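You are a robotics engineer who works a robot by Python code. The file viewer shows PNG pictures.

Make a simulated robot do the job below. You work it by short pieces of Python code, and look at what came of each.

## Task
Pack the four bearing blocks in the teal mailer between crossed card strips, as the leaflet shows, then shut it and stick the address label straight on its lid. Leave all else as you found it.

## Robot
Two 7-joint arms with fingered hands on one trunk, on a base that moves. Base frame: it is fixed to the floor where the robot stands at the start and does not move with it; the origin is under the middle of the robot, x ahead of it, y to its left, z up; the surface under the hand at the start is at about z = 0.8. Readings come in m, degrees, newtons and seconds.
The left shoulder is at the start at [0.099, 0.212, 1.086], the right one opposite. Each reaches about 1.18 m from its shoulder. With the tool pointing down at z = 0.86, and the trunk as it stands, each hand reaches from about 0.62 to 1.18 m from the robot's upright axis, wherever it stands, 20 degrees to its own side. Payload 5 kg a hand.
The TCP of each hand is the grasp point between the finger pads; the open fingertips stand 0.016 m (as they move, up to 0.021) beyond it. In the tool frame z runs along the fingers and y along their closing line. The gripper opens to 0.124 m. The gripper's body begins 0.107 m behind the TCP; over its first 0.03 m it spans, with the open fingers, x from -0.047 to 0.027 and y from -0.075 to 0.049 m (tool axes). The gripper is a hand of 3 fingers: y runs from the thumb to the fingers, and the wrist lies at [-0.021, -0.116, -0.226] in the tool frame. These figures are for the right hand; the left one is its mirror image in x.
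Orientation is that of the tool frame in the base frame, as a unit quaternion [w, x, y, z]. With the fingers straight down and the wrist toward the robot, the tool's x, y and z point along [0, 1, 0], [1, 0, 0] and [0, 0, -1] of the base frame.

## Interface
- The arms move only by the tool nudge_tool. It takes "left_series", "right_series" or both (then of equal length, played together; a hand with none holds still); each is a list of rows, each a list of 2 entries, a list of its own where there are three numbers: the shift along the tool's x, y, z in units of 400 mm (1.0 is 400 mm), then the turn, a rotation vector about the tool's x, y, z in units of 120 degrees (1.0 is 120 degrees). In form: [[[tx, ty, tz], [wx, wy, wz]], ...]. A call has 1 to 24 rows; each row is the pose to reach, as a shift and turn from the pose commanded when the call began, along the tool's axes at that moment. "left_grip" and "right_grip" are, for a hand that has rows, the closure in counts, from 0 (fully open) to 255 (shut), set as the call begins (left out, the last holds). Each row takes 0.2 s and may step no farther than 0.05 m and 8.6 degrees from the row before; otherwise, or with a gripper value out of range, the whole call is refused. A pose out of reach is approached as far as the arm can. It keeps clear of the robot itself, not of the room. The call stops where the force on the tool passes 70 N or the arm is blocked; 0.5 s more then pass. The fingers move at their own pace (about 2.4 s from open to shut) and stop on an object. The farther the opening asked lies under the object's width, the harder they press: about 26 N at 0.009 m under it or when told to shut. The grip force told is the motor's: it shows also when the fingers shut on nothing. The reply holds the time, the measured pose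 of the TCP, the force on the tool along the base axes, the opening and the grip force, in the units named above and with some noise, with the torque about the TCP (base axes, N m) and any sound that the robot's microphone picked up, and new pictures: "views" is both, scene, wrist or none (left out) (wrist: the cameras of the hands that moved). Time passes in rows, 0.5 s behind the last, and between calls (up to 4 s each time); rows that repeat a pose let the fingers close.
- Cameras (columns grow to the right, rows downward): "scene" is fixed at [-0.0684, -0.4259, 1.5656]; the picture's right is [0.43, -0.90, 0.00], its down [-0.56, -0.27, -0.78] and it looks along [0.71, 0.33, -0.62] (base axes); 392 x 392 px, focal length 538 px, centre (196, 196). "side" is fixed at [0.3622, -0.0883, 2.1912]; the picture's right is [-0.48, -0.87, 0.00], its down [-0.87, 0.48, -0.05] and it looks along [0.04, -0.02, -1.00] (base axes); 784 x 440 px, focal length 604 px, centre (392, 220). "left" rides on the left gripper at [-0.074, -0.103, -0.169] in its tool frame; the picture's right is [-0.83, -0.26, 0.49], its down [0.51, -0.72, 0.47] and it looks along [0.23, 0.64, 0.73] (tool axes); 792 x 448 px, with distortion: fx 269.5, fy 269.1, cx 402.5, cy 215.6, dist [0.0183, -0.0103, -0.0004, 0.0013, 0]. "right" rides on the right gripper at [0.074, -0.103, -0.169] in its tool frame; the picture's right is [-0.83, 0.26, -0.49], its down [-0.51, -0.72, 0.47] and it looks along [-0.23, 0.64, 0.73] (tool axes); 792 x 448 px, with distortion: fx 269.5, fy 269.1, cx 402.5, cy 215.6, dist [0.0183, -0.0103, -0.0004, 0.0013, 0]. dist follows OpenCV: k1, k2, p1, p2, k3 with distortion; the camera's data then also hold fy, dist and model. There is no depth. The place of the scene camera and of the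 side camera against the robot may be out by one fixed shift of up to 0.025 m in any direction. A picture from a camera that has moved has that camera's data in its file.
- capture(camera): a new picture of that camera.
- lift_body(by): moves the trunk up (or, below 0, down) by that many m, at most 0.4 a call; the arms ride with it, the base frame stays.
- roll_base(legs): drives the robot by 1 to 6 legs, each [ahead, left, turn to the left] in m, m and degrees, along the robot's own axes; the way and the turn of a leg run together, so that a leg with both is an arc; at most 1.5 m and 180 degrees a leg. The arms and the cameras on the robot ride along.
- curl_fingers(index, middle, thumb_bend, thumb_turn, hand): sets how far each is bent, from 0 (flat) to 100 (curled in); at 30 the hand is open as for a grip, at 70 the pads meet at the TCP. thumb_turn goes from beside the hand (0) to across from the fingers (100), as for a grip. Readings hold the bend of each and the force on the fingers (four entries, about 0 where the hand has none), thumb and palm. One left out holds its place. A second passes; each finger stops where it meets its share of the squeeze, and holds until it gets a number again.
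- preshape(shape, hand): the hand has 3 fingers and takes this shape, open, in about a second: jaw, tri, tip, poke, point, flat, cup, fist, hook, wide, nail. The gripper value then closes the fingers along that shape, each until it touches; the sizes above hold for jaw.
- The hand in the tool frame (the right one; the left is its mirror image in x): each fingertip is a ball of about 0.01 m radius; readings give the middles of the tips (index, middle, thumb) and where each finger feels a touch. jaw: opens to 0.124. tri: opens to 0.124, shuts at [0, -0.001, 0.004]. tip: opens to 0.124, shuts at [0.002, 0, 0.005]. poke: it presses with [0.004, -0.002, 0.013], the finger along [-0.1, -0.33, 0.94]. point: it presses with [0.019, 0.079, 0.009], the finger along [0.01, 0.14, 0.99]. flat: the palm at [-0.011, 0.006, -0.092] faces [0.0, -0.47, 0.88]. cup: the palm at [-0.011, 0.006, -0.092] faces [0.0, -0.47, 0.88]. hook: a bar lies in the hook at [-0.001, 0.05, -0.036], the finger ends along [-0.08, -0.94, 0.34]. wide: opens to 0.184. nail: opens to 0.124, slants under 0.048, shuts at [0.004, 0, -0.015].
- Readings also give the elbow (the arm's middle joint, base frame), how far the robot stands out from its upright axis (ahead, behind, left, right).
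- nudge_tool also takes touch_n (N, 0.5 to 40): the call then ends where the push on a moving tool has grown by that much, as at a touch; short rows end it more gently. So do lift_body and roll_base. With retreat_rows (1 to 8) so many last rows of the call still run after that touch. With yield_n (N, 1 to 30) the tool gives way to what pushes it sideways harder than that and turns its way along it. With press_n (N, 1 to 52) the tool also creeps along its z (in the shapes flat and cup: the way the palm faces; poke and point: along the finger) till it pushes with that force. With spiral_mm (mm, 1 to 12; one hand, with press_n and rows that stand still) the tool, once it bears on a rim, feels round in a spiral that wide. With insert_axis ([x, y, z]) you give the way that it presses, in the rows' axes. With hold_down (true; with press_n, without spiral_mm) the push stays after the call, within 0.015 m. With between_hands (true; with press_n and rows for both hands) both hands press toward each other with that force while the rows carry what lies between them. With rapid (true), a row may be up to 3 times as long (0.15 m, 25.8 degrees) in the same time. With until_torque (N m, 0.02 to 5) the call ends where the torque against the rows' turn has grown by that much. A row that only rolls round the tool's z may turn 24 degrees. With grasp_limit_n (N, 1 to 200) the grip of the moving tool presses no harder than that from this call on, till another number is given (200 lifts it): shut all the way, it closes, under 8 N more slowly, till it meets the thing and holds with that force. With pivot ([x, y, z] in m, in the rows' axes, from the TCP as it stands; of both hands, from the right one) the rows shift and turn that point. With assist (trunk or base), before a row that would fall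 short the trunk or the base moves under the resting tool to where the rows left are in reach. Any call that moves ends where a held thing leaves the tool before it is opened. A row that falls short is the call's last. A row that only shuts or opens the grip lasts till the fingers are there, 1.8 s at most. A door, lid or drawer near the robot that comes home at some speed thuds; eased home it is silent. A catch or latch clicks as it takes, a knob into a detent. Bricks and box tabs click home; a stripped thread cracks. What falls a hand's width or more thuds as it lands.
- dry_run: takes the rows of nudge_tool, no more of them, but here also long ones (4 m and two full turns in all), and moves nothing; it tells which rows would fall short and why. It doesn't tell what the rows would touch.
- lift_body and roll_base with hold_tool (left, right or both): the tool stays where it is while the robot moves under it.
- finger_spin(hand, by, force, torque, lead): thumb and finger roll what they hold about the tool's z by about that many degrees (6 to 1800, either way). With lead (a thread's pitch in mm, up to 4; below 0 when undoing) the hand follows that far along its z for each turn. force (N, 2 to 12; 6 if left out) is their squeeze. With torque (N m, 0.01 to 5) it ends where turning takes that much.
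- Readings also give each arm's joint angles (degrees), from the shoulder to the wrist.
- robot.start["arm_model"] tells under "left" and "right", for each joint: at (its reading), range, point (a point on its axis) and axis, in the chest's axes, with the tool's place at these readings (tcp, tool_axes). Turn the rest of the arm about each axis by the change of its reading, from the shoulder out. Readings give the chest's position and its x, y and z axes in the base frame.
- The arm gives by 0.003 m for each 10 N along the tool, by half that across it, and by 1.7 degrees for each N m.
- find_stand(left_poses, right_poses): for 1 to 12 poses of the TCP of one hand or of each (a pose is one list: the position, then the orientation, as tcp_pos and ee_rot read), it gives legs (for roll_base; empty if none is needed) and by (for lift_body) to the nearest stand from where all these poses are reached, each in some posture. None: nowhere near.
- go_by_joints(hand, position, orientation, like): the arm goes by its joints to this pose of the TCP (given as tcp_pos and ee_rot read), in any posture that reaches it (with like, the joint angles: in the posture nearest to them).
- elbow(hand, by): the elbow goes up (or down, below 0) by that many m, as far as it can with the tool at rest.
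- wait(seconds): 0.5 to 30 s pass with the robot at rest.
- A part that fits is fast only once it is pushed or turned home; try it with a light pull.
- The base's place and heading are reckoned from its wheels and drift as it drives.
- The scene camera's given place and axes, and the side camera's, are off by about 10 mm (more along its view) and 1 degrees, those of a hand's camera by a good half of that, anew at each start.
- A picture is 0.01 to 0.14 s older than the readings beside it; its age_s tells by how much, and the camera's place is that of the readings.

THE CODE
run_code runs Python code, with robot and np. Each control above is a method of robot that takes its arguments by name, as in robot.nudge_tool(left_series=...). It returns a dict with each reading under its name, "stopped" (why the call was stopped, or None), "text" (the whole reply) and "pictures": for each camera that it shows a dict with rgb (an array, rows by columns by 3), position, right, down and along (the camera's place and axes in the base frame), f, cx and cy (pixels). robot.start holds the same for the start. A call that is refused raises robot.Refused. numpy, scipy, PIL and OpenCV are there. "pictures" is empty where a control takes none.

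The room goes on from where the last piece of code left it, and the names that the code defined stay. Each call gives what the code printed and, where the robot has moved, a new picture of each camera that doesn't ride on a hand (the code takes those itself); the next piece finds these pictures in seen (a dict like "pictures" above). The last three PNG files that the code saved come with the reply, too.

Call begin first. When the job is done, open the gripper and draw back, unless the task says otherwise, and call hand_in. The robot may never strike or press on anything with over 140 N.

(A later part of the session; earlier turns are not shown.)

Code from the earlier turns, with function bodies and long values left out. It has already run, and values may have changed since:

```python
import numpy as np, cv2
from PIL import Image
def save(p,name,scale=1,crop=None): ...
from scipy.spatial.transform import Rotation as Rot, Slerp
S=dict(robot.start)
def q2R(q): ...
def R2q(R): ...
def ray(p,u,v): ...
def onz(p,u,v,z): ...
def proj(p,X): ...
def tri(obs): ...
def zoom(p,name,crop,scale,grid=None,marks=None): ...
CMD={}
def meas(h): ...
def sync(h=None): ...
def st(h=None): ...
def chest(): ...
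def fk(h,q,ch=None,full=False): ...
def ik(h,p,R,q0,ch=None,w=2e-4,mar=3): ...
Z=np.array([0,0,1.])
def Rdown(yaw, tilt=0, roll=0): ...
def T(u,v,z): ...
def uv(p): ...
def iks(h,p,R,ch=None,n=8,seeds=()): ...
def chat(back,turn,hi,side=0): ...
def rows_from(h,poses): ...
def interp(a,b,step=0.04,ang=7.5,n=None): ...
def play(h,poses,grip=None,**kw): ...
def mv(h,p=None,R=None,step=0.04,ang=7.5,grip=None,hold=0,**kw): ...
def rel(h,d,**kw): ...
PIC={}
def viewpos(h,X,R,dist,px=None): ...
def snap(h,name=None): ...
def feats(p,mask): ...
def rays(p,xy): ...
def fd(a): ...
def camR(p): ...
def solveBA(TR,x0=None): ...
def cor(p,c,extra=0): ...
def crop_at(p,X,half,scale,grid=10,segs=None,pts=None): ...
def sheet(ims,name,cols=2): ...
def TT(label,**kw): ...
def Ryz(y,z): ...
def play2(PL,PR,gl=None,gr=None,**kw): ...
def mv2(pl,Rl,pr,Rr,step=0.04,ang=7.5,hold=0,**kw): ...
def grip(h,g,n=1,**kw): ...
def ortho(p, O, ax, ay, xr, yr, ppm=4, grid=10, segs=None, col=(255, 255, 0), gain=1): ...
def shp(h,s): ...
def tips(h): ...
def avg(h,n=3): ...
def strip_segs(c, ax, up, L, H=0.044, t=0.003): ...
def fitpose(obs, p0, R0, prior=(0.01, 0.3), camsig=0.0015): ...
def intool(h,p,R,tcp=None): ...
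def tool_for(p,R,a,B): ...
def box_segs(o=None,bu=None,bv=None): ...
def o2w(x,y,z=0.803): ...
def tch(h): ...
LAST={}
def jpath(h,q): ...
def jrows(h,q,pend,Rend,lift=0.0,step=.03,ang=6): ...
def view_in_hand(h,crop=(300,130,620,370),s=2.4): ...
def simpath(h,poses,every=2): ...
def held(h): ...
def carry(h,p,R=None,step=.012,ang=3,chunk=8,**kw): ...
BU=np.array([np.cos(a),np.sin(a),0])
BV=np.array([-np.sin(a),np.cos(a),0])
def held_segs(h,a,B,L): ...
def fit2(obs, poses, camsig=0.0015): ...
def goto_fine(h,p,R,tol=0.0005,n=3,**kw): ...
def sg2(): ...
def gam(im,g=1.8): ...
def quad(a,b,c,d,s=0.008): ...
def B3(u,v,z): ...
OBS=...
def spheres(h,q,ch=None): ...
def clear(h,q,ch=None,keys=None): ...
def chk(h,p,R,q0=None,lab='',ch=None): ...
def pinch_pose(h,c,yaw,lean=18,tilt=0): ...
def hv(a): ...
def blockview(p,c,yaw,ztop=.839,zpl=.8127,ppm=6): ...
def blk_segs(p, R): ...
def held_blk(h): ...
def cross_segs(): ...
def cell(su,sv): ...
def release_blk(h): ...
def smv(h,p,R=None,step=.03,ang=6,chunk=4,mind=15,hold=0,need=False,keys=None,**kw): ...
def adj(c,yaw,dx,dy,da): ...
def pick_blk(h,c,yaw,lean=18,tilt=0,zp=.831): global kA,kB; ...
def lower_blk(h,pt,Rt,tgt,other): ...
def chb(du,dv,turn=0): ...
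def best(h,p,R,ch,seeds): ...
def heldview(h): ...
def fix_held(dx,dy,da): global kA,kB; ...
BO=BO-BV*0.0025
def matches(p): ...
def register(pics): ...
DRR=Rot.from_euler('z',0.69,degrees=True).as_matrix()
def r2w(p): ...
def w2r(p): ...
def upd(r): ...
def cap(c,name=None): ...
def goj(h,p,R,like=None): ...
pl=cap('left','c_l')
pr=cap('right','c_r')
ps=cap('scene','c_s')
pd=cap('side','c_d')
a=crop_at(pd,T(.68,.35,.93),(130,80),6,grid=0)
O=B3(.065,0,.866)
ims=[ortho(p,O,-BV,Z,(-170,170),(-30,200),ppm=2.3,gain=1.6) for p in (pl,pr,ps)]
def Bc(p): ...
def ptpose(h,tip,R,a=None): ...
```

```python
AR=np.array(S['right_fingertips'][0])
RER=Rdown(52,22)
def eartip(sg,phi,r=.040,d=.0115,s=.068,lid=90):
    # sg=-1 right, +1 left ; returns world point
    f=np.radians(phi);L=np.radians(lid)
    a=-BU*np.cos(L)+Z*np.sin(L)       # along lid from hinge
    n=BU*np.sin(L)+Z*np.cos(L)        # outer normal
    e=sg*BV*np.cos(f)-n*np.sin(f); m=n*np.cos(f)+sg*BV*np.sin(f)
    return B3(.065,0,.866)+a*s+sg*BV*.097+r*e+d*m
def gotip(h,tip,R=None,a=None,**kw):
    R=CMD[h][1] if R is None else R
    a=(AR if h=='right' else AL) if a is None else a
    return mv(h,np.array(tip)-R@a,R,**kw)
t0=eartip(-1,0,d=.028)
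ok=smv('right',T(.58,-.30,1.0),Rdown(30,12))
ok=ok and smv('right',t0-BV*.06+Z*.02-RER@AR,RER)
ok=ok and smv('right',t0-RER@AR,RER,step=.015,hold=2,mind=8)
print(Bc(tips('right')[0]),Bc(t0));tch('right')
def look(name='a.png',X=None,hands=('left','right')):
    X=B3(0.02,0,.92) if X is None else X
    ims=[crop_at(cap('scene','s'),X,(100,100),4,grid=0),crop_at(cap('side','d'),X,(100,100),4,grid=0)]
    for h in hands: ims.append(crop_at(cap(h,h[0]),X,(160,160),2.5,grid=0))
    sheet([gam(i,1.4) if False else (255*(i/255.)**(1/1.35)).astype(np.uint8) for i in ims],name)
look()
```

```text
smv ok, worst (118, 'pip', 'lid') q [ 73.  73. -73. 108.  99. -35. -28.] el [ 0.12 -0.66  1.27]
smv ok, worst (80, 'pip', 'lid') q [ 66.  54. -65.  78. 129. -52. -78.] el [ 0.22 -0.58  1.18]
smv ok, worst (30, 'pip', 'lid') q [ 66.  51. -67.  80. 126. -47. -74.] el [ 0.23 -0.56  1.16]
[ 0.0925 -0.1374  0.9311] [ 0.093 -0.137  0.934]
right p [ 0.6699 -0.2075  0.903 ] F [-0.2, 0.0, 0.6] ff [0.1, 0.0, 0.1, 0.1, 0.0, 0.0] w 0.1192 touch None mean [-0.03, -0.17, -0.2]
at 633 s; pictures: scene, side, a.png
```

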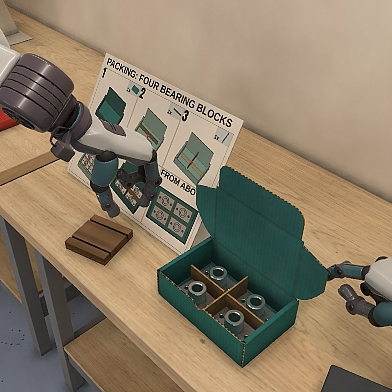

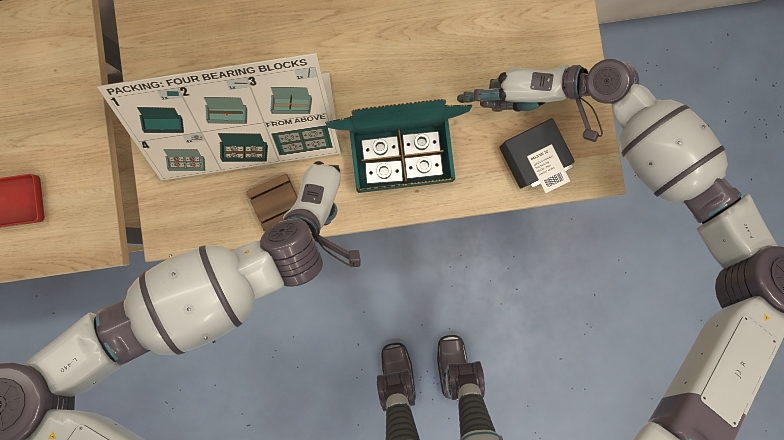

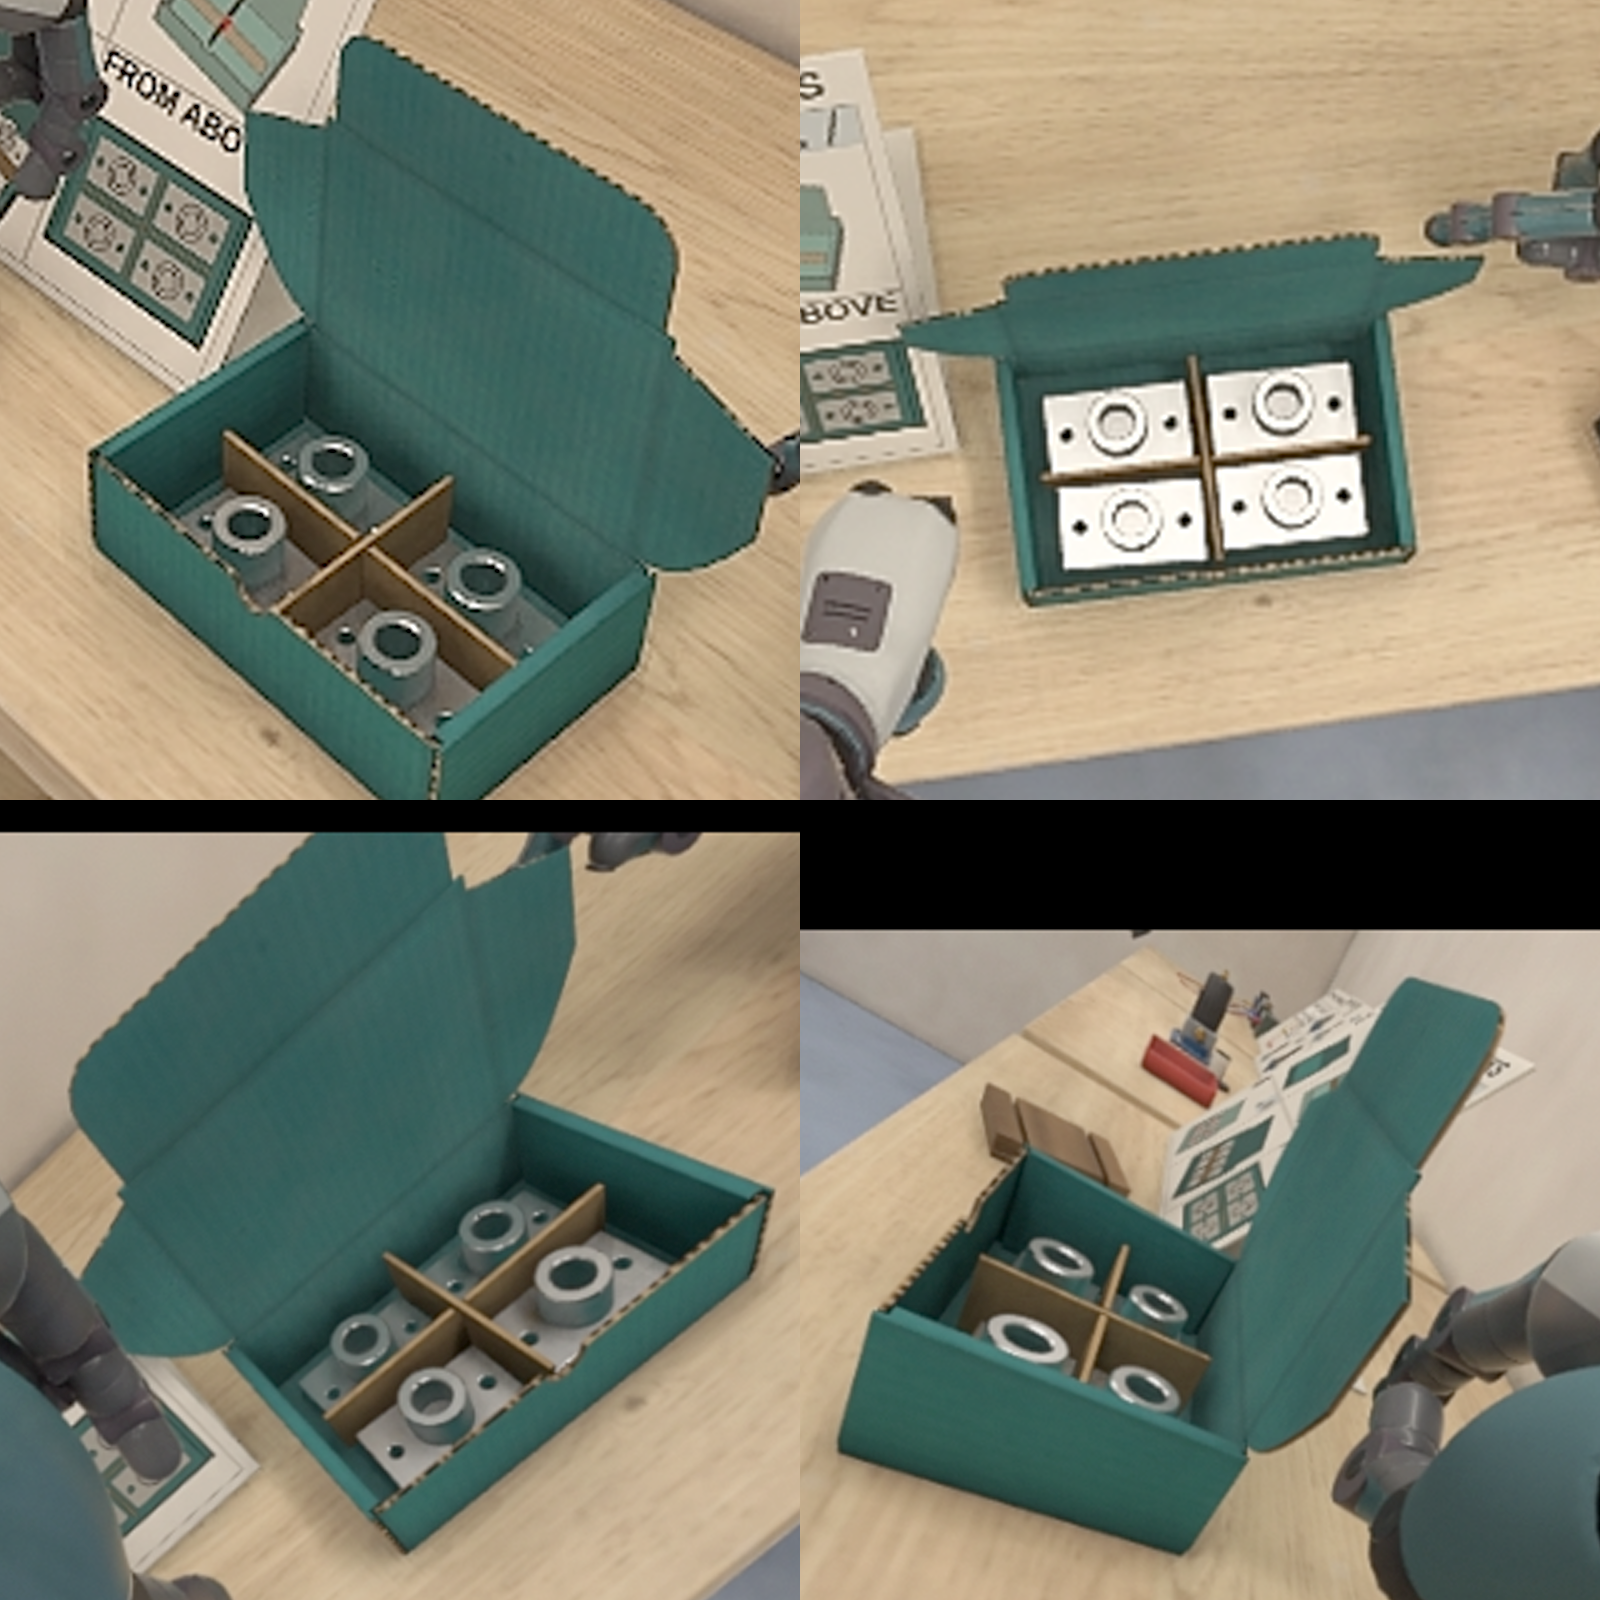

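```python
def mF(h):
    F=np.array(LAST.get(h+'_mean force',S[h+'_force']));F=DRR.T@F;return np.array([F@BU,F@BV,F[2]]).round(2)
for ph in (0,8,16,24,32):
    r=gotip('right',eartip(-1,ph,r=.038),step=.005,hold=4)
    print(ph,mF('right'),S['right_finger forces'],Bc(tips('right')[0]))
    if r['stopped'] or np.linalg.norm(mF('right'))>4:break
look()
```

```text
0 [ 0.04 -0.27  0.12] [0.4, 0.2, 0.1, 0.0, 0.0, 0.0] [ 0.076  -0.1362  0.9322]
8 [ 0.68  0.01 -0.03] [0.9, 0.0, 0.1, 0.0, 0.0, 0.0] [ 0.0713 -0.1363  0.9331]
16 [ 1.19 -0.11 -0.29] [0.8, 0.1, 0.1, 0.0, 0.1, 0.0] [ 0.0654 -0.1384  0.9324]
24 [ 1.39 -0.55  0.04] [1.7, 0.0, 0.0, 0.0, 0.0, 0.0] [ 0.0599 -0.1364  0.9328]
32 [ 1.16 -1.12 -0.04] [1.5, 0.0, 0.0, 0.1, 0.0, 0.1] [ 0.0547 -0.1364  0.934 ]
at 640 s; pictures: scene, side, a.png
```

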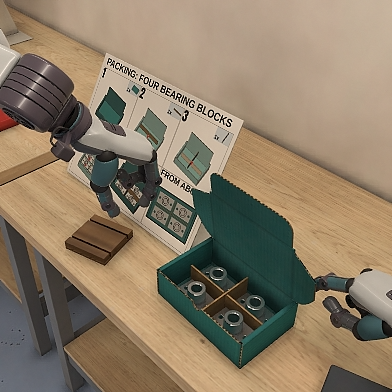

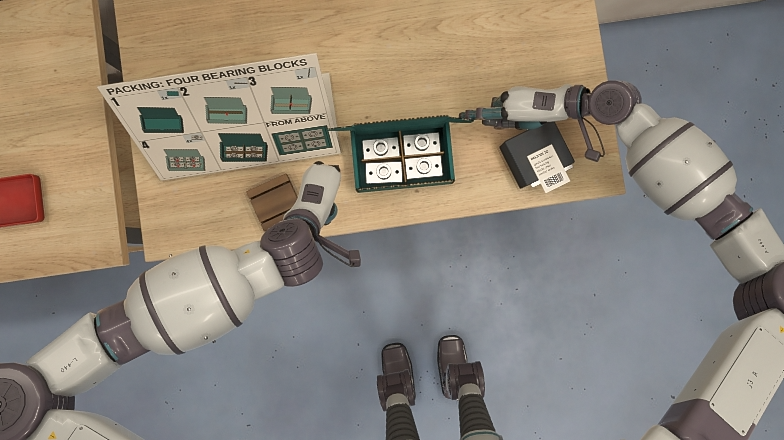

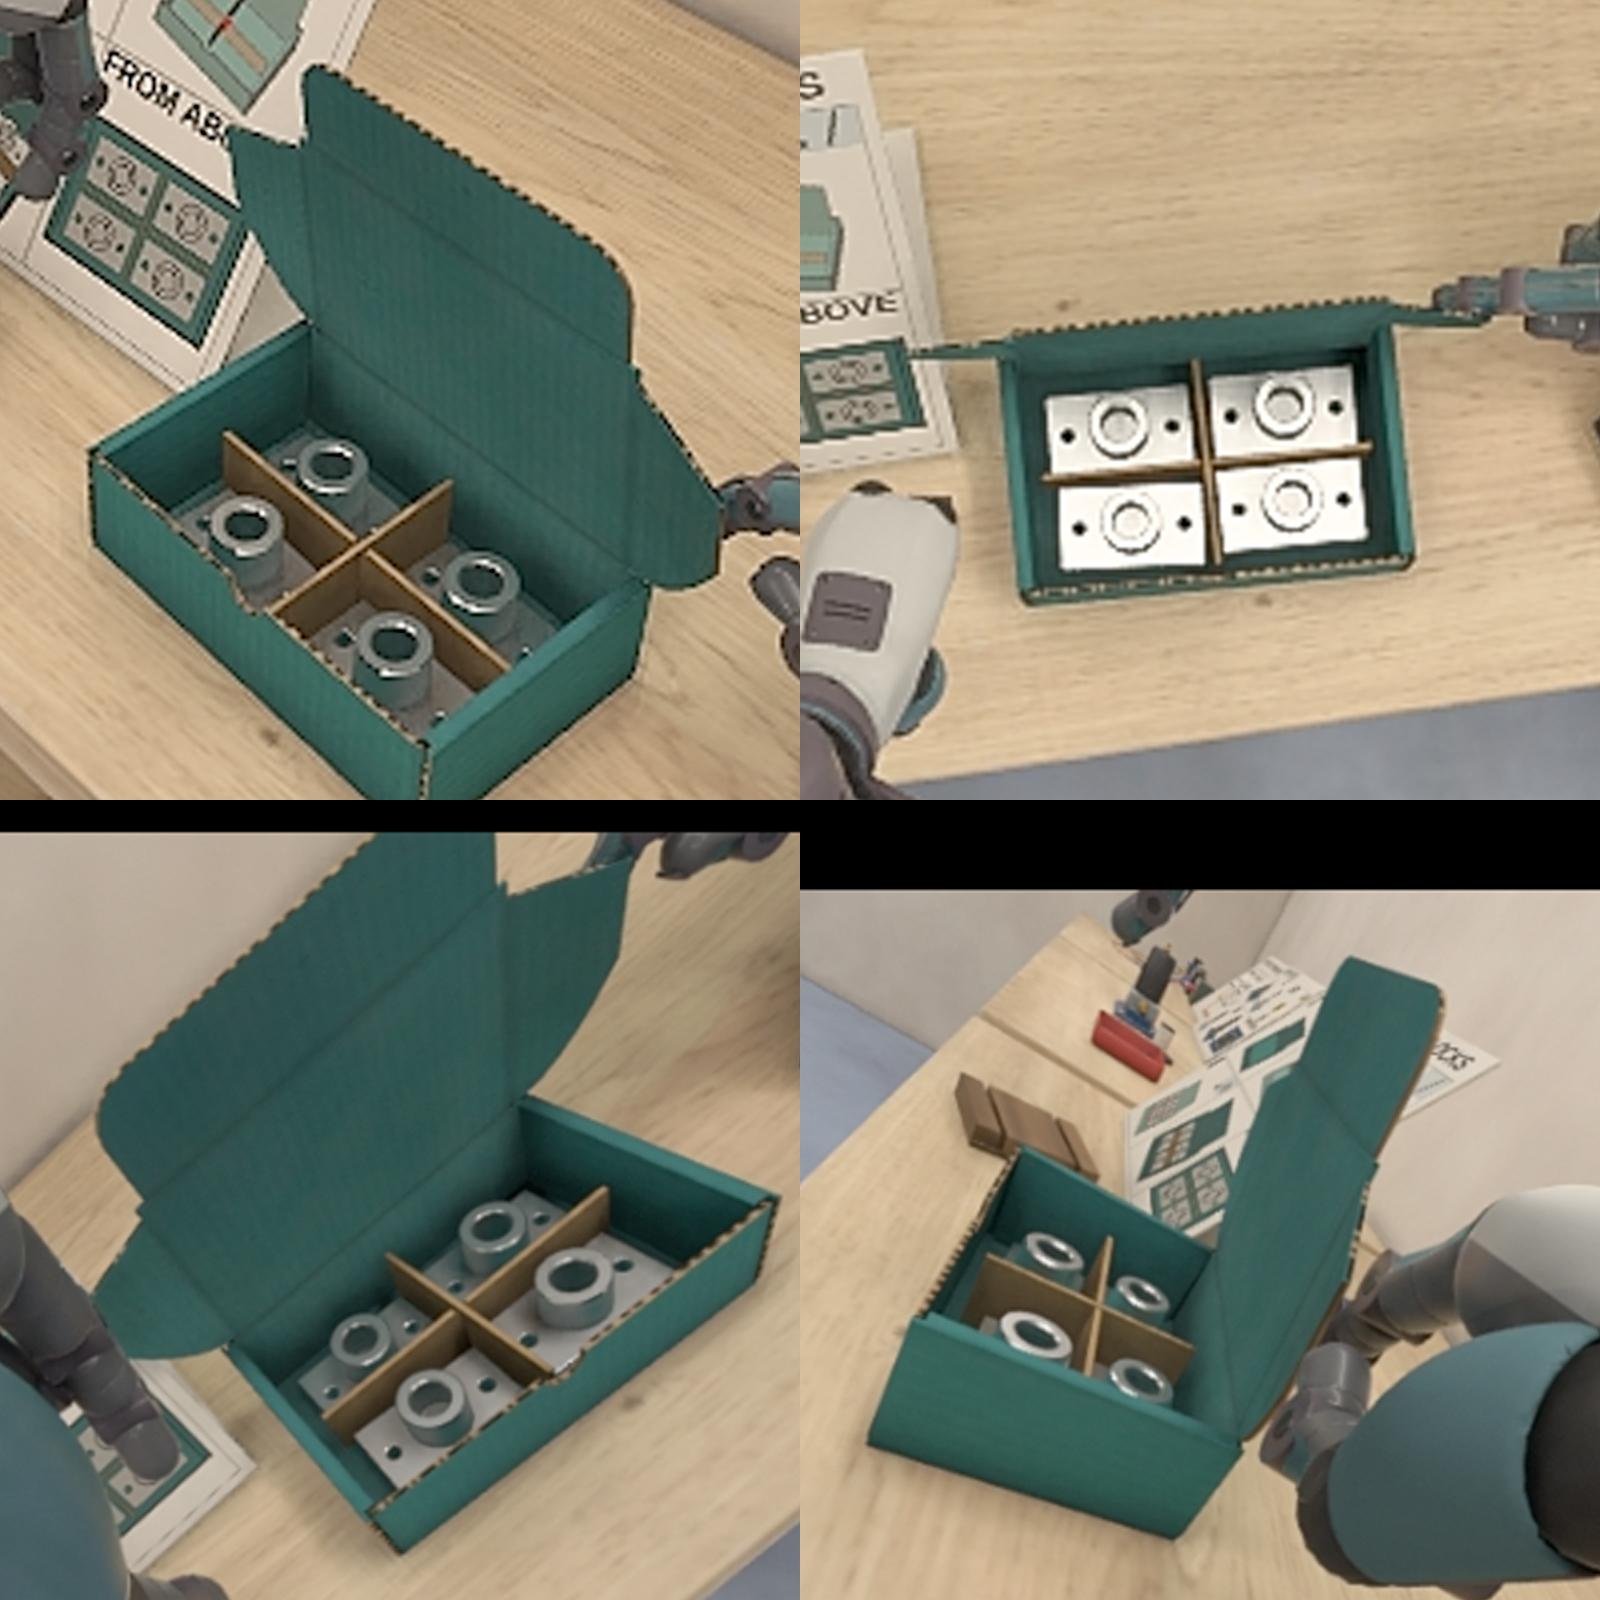

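```python
PIC['s32']=PIC['s'];PIC['d32']=PIC['d'];PIC['l32']=PIC['l'];PIC['r32']=PIC['r']
for ph in (24,16,8,0):
    r=gotip('right',eartip(-1,ph,r=.038),step=.005,hold=4)
    print(ph,mF('right'),S['right_finger forces'],Bc(tips('right')[0]))
gotip('right',eartip(-1,0,r=.04,d=.025),step=.005,hold=4)
look()
```

```text
24 [ 0.94 -0.48  0.02] [1.1, 0.1, 0.0, 0.0, 0.0, 0.0] [ 0.0594 -0.1362  0.9348]
16 [ 0.77 -0.03  0.05] [0.6, 0.0, 0.0, 0.0, 0.0, 0.1] [ 0.0671 -0.1387  0.9332]
8 [ 0.14 -0.17  0.1 ] [0.1, 0.0, 0.1, 0.0, 0.1, 0.0] [ 0.0731 -0.1372  0.9321]
0 [-0.    0.09 -0.32] [0.0, 0.0, 0.1, 0.1, 0.1, 0.0] [ 0.0761 -0.1359  0.9324]
at 647 s; pictures: scene, side, a.png
```

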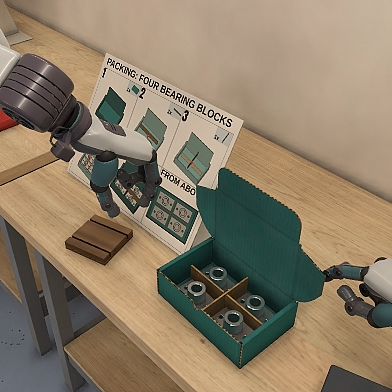

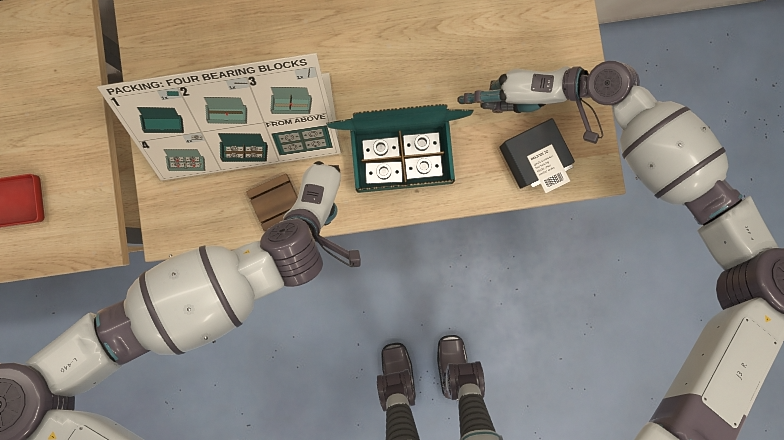

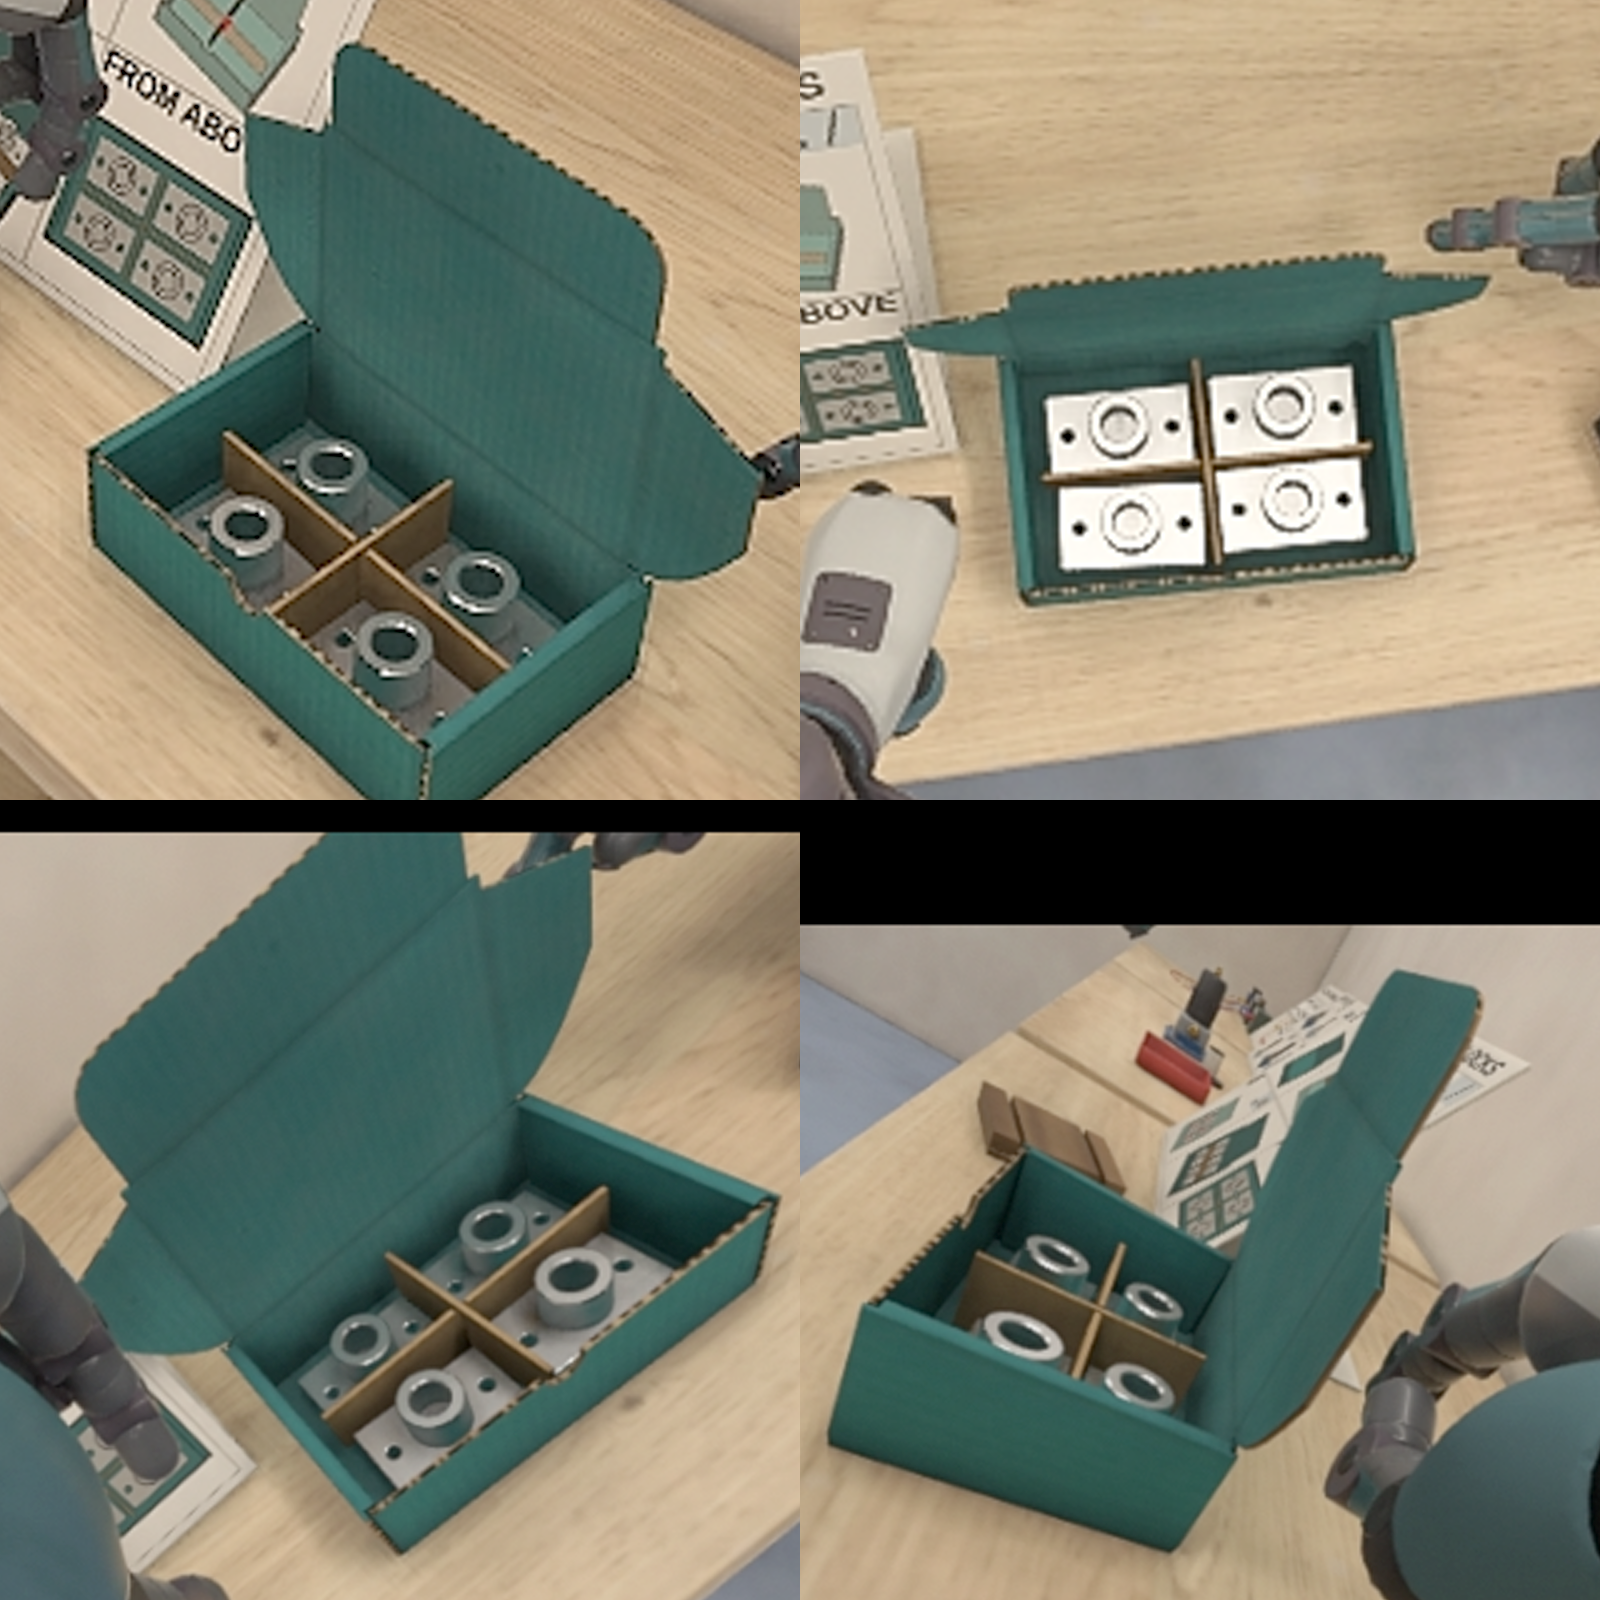

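```python
from scipy.optimize import minimize
from scipy.ndimage import map_coordinates, gaussian_filter
BO0,BU0,BV0=BO.copy(),BU.copy(),BV.copy()
DIM=dict(uh=.0655,zh=.866,Ls=.130,hw=.097,fw=.092,fl=.055,ou=.067,ov=.1085,zt=.866,ed=.053)
MS=dict(du=-2.5,dv=0.,th=-1.,L=89.,eR=2.,eL=0.,F=0.)
def frame(m):
    t=np.radians(m['th']);bu=BU0*np.cos(t)+BV0*np.sin(t);bv=-BU0*np.sin(t)+BV0*np.cos(t)
    return BO0+(BU0*m['du']+BV0*m['dv'])/1000,bu,bv
def lidf(m,D=None):
    D=D or DIM;o,bu,bv=frame(m);L=np.radians(m['L'])
    return o+bu*D['uh']+Z*D['zh'],-bu*np.cos(L)+Z*np.sin(L),bu*np.sin(L)+Z*np.cos(L),bv
def polys(m,D=None):
    D=D or DIM;o,bu,bv=frame(m);H,a,n,_=lidf(m,D);P={}
    c=[(-1,-1),(-1,1),(1,1),(1,-1)]
    top=[o+bu*x*D['ou']+bv*y*D['ov']+Z*D['zt'] for x,y in c];bot=[p-Z*(D['zt']-.800) for p in top]
    P['top']=top+top[:1];P['bot']=bot+bot[:1]
    for i in range(4):P['v%d'%i]=[top[i],bot[i]]
    for sg,k in((-1,'eR'),(1,'eL')):
        f=np.radians(m[k]);e=sg*bv*np.cos(f)-n*np.sin(f)
        P[k]=[H+a*s/1000+sg*bv*D['hw']+e*r/53*D['ed'] for s,r in[(4,4),(9,16),(20,28),(40,44),(58,53),(105,53),(123,0)]]
        P['l'+k]=[H+sg*bv*D['hw'],H+a*D['Ls']+sg*bv*D['hw']]
    f=np.radians(m['F']);g=a*np.cos(f)-n*np.sin(f);C=H+a*D['Ls'];w,l=D['fw'],D['fl']
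    half=[(w,0),(w,l-.018),(w-.0024,l-.009),(w-.009,l-.0024),(w-.018,l)]
    P['F']=[C+bv*x+g*y for x,y in half+[(-x,y) for x,y in half[::-1]]]
    P['cr']=[C+bv*D['hw'],C-bv*D['hw']]
    return P
def msegs(m,keys=None):
    return [(p[i],p[i+1]) for k,p in polys(m).items() if keys is None or k in keys for i in range(len(p)-1)]
def teal(p):
    im=np.asarray(p['rgb']).astype(float)+4
    t=(np.minimum(im[...,1],im[...,2]*1.15)-im[...,0])/(im[...,1]+im[...,0])
    return np.clip((t+.08)/.30,0,1)
_NS={}
def samples(m,D=None):
    P=polys(m,D);A=[];B=[]
    for k,p in P.items():
        for i in range(len(p)-1):
            n=_NS.setdefault((k,i),max(1,int(np.linalg.norm(p[i+1]-p[i])/.005)))
            t=(np.arange(n)[:,None]+.5)/n;X=p[i]+t*(p[i+1]-p[i]);A.append(X);B.append(X+(p[i+1]-p[i])*.02)
    return np.vstack(A),np.vstack(B)
def mfit(keys,m=None,pics='sdlr',sig=(2.5,1.),dims=()):
    m=dict(m or MS);D=dict(DIM);Ts={k:teal(PIC[k]) for k in pics}
    for s_ in sig:
        G={k:(gaussian_filter(t,s_,order=(0,1))*s_,gaussian_filter(t,s_,order=(1,0))*s_) for k,t in Ts.items()}
        def cost(x):
            mm={**m,**dict(zip(keys,x))};DD={**D,**{k:v/1000 for k,v in zip(dims,x[len(keys):])}};A,B=samples(mm,DD);c=0
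            for k in pics:
                a=proj(PIC[k],A);d=proj(PIC[k],B)-a;d/=np.linalg.norm(d,axis=1)[:,None]+1e-9
                gx=map_coordinates(G[k][0],[a[:,1],a[:,0]],order=1);gy=map_coordinates(G[k][1],[a[:,1],a[:,0]],order=1)
                c-=np.abs(gx*d[:,1]-gy*d[:,0]).sum()
            return c
        x0=np.array([m[k] for k in keys]+[D[k]*1000 for k in dims])
        r=minimize(cost,x0,method='Nelder-Mead',options=dict(initial_simplex=np.vstack([x0,x0+np.eye(len(x0))*s_*1.2]),xatol=.05,fatol=.02,maxfev=1500))
        m.update(zip(keys,map(float,r.x)));D.update({k:v/1000 for k,v in zip(dims,r.x[len(keys):])})
    print({k:round(v,1) for k,v in m.items()},{k:round(D[k]*1000,1) for k in dims},round(r.fun,1));return (m,D) if dims else m
def over(m,name='a.png',pics='sdlr',X=None,keys=None):
    X=frame(m)[0]+Z*.91 if X is None else X;sg=msegs(m,keys) if m else None
    ims=[crop_at({**PIC[k],'rgb':255*(np.asarray(PIC[k]['rgb'])/255.)**(1/1.35)},X,*(((100,100),4) if k[0] in'sd' else((160,160),2.5)),grid=0,segs=sg) for k in pics]
    sheet(ims,name)
ALL=['du','dv','th','L','eR','eL','F']
import time;t=time.time()
MS=mfit(ALL);print(time.time()-t)
mfit(ALL,m={**MS,'L':82,'eR':12},pics=['s32','d32','l32','r32'])
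mfit(ALL,m={**MS,'L':90,'du':0,'th':0},pics=['c_s','c_d','c_l','c_r'])
m2,D2=mfit(ALL,dims=('Ls','fl','uh','zh','ed'))
over(MS)
```

```text
{'du': 2.0, 'dv': 1.0, 'th': -1.6, 'L': 87.6, 'eR': 3.1, 'eL': 2.6, 'F': 1.1} {} -274.1
1.6978845596313477
{'du': 2.1, 'dv': 0.7, 'th': -1.5, 'L': 81.2, 'eR': 13.5, 'eL': 2.4, 'F': 2.4} {} -283.5
{'du': 3.3, 'dv': 0.9, 'th': -0.2, 'L': 89.5, 'eR': 1.4, 'eL': 1.8, 'F': 1.1} {} -278.2
{'du': 2.1, 'dv': 1.0, 'th': -1.6, 'L': 88.1, 'eR': 2.0, 'eL': 1.6, 'F': 1.4} {'Ls': np.float64(132.5), 'fl': np.float64(52.8), 'uh': np.float64(64.1), 'zh': np.float64(865.4), 'ed': np.float64(52.9)} -277.0
at 647 s; pictures: a.png
```

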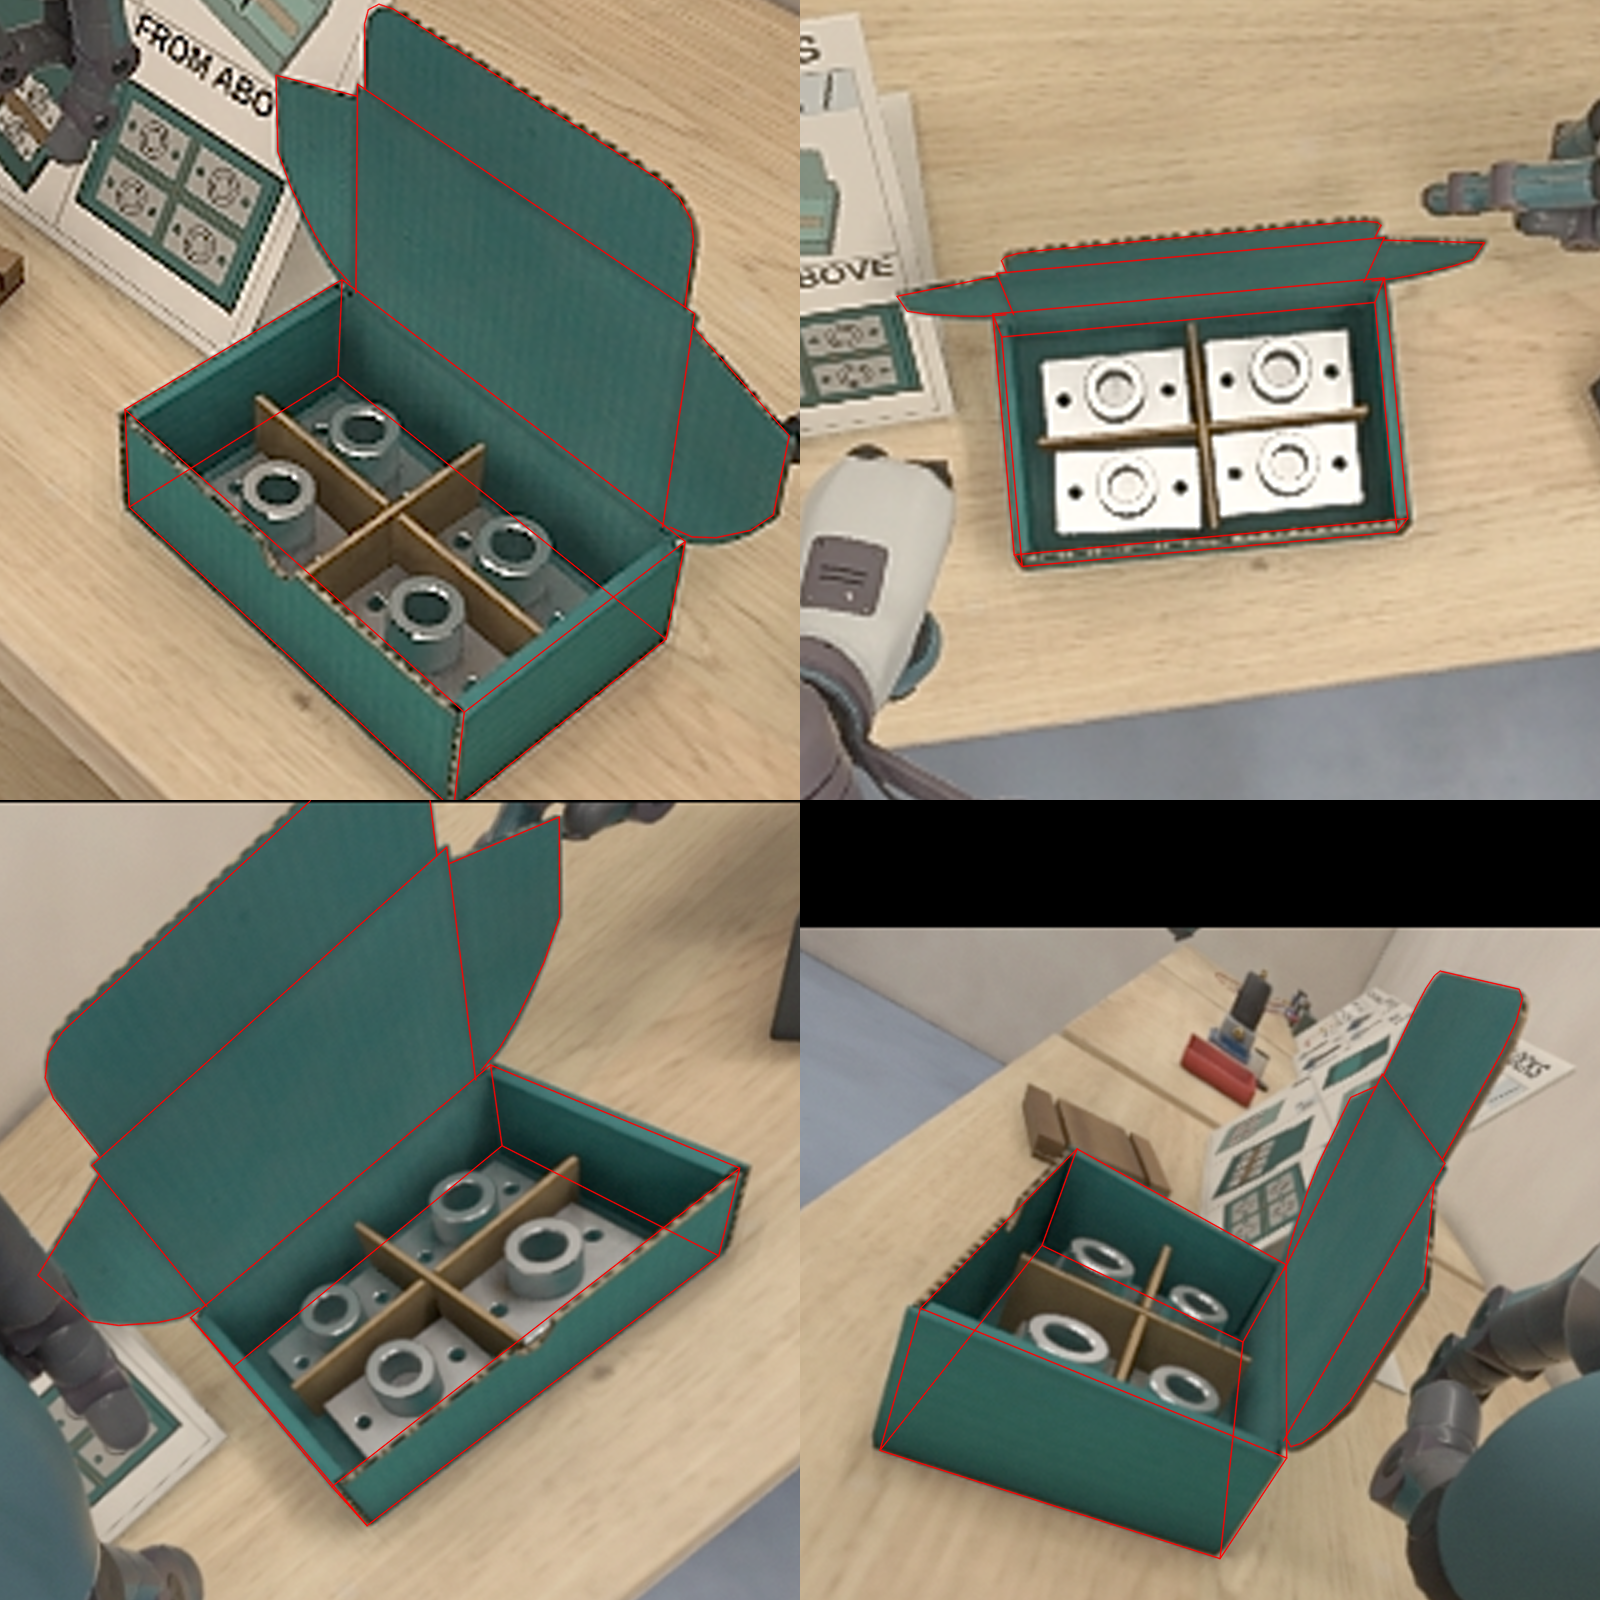

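```python
m2,D2=mfit(ALL,dims=('Ls','fl','uh','zh','ou','ov'))
shp('left','point');AL=np.array(S['left_fingertips'][0]);print(AL,S['left_fingertips'])
def lidpt(m,s,v,d,**kw):
    H,a,n,bv=lidf({**m,**kw});return H+a*s+bv*v+n*d
def flappt(m,x,v,d,**kw):
    m={**m,**kw};H,a,n,bv=lidf(m);f=np.radians(m['F'])
    return H+a*DIM['Ls']+bv*v+(a*np.cos(f)-n*np.sin(f))*x+(n*np.cos(f)+a*np.sin(f))*d
def earpt(m,sg,s,r,d,phi,**kw):
    H,a,n,bv=lidf({**m,**kw});f=np.radians(phi)
    return H+a*s+sg*bv*DIM['hw']+r*(sg*bv*np.cos(f)-n*np.sin(f))+d*(n*np.cos(f)+sg*bv*np.sin(f))
def rollV(R,deg): return Rot.from_rotvec(-frame(MS)[2]*np.radians(deg)).as_matrix()@R
RS=Rdown(-78,42);tS=lidpt(MS,.112,.089,-.010,L=74)
q=S['left_joint angles']
for t_ in np.linspace(0,1,5)[1:]:
    pp,RR=interp(CMD['left'],(tS-RS@AL,RS),n=4)[int(t_*4)-1];q=chk('left',pp,RR,q)
q=S['right_joint angles'];RF=Rdown(78,22)
for L,F,ro in[(88,0,0),(74,5,0),(74,40,0),(74,70,15),(82,100,30),(90,130,45)]:
    R=rollV(RF,ro);t=flappt(MS,.043,.075,.013,L=L,F=F);print(L,F,Bc(t),R[:,2].round(2));q=chk('right',t-R@AR,R,q)
```

```text
{'du': 0.6, 'dv': 0.5, 'th': -1.5, 'L': 88.1, 'eR': 2.3, 'eL': 1.3, 'F': 1.3} {'Ls': np.float64(132.2), 'fl': np.float64(52.7), 'uh': np.float64(65.5), 'zh': np.float64(865.7), 'ou': np.float64(65.5), 'ov': np.float64(109.4)} -283.8
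[-0.0195  0.0804  0.0002] [[-0.0195, 0.0804, 0.0002], [0.0141, -0.0096, -0.0611], [-0.0232, 0.0406, -0.0328]]
 left e 0.0000 [  92.   63. -102.  127.   31.  -44.   65.] el [0.19 0.63 1.3 ] wr [0.4  0.25 1.18] {'lid': (71, 'pip')}
 left e 0.0000 [  85.   65. -100.  121.   20.  -24.   64.] el [0.17 0.63 1.27] wr [0.41 0.29 1.13] {'lid': (53, 'pip')}
 left e 0.0000 [ 72.  65. -88. 112.  12.  -3.  59.] el [0.16 0.63 1.23] wr [0.44 0.33 1.07] {'lid': (35, 'pip')}
 left e 0.0000 [ 64.  60. -82. 100.  11.  18.  50.] el [0.16 0.61 1.19] wr [0.48 0.36 1.01] {'lid': (21, 'pip'), 'leaf': (71, 'pip')}
88 0 [0.0765 0.0739 1.0393] [ 0.08  0.37 -0.93]
 right e 0.0000 [ 80.  29. -71.  69. 125. -66. -76.] el [ 0.37 -0.41  1.19] wr [ 0.74 -0.18  1.17] {'lid': (23, 'pip')}
74 5 [0.0305 0.0752 1.0358] [ 0.08  0.37 -0.93]
 right e 0.0000 [ 78.  34. -71.  79. 123. -62. -72.] el [ 0.34 -0.45  1.19] wr [ 0.69 -0.18  1.17] {'lid': (-10, 'pip')}
74 40 [0.0054 0.0759 1.0258] [ 0.08  0.37 -0.93]
 right e 0.0000 [ 77.  36. -72.  83. 123. -60. -70.] el [ 0.33 -0.46  1.18] wr [ 0.67 -0.18  1.16] {'lid': (7, 'pip')}
74 70 [-0.0082  0.0763  1.0069] [ 0.3   0.27 -0.91]
 right e 0.0000 [ 75.  40. -72.  93. 113. -49. -75.] el [ 0.31 -0.49  1.18] wr [ 0.62 -0.17  1.16] {'lid': (28, 'pip')}
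82 100 [0.0066 0.0759 0.9938] [ 0.51  0.18 -0.84]
 right e 0.0000 [ 74.  42. -72.  98. 105. -41. -80.] el [ 0.3  -0.5   1.17] wr [ 0.59 -0.17  1.16] {'lid': (22, 'pip')}
90 130 [0.0283 0.0753 0.9783] [ 0.7   0.1  -0.71]
 right e 0.0000 [ 71.  43. -73. 100.  96. -32. -86.] el [ 0.29 -0.51  1.16] wr [ 0.57 -0.17  1.14] {'lid': (11, 'pip')}
at 648 s; pictures: scene, side
```

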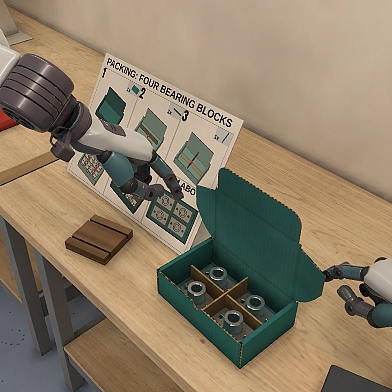

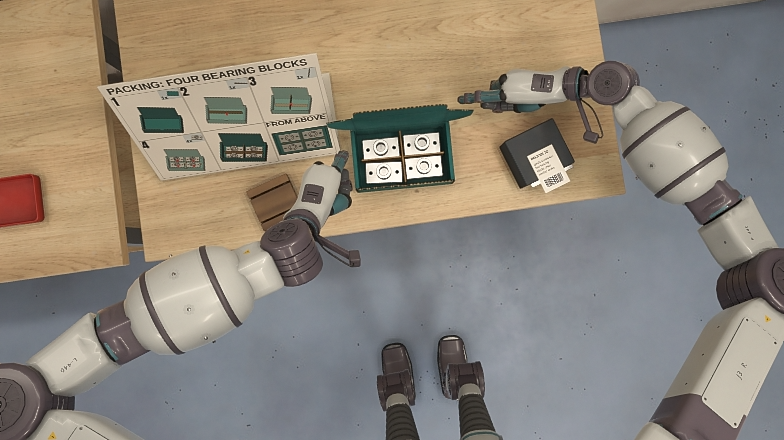

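```python
DIM.update({k:float(v) for k,v in D2.items()});MS=m2
tS=lidpt(MS,.113,.088,-.010,L=74)
ok=smv('left',tS-BU*.015+BV*.02-RS@AL,RS,step=.02,ang=4)
ok=ok and smv('left',tS-RS@AL,RS,step=.01,hold=3,mind=10)
print(Bc(tips('left')[0]),Bc(tS),mF('left'))
RF=Rdown(78,22)
t1=flappt(MS,.043,.075,.035)
ok=ok and smv('right',B3(.11,-.15,1.03)-RER@AR,RER,step=.025,mind=10)
ok=ok and smv('right',B3(.11,-.13,1.05)-RF@AR,RF,step=.025)
ok=ok and smv('right',t1-RF@AR,RF,step=.025,hold=3)
print(Bc(tips('right')[0]),Bc(t1),mF('right'))
look()
```

```text
smv ok, worst (39, 'pip', 'lid') q [ 57.  62. -74. 101.   1.  19.  59.] el [0.13 0.62 1.18]
smv ok, worst (22, 'pip', 'lid') q [ 59.  60. -75. 100.   0.  18.  60.] el [0.15 0.61 1.17]
[0.0281 0.0912 0.9711] [0.0277 0.0878 0.9715] [ 0.2  -0.11 -0.18]
smv ok, worst (33, 'pip', 'lid') q [ 73.  53. -66.  82. 125. -52. -67.] el [ 0.24 -0.57  1.2 ]
smv ok, worst (82, 'pip', 'lid') q [ 81.  37. -66.  57. 129. -82. -88.] el [ 0.34 -0.47  1.21]
smv ok, worst (43, 'pip', 'lid') q [ 80.  27. -69.  64. 124. -69. -77.] el [ 0.38 -0.39  1.19]
[0.0981 0.0737 1.04  ] [0.0961 0.073  1.0427] [-0.04  0.36 -0.53]
at 663 s; pictures: scene, side, a.png
```

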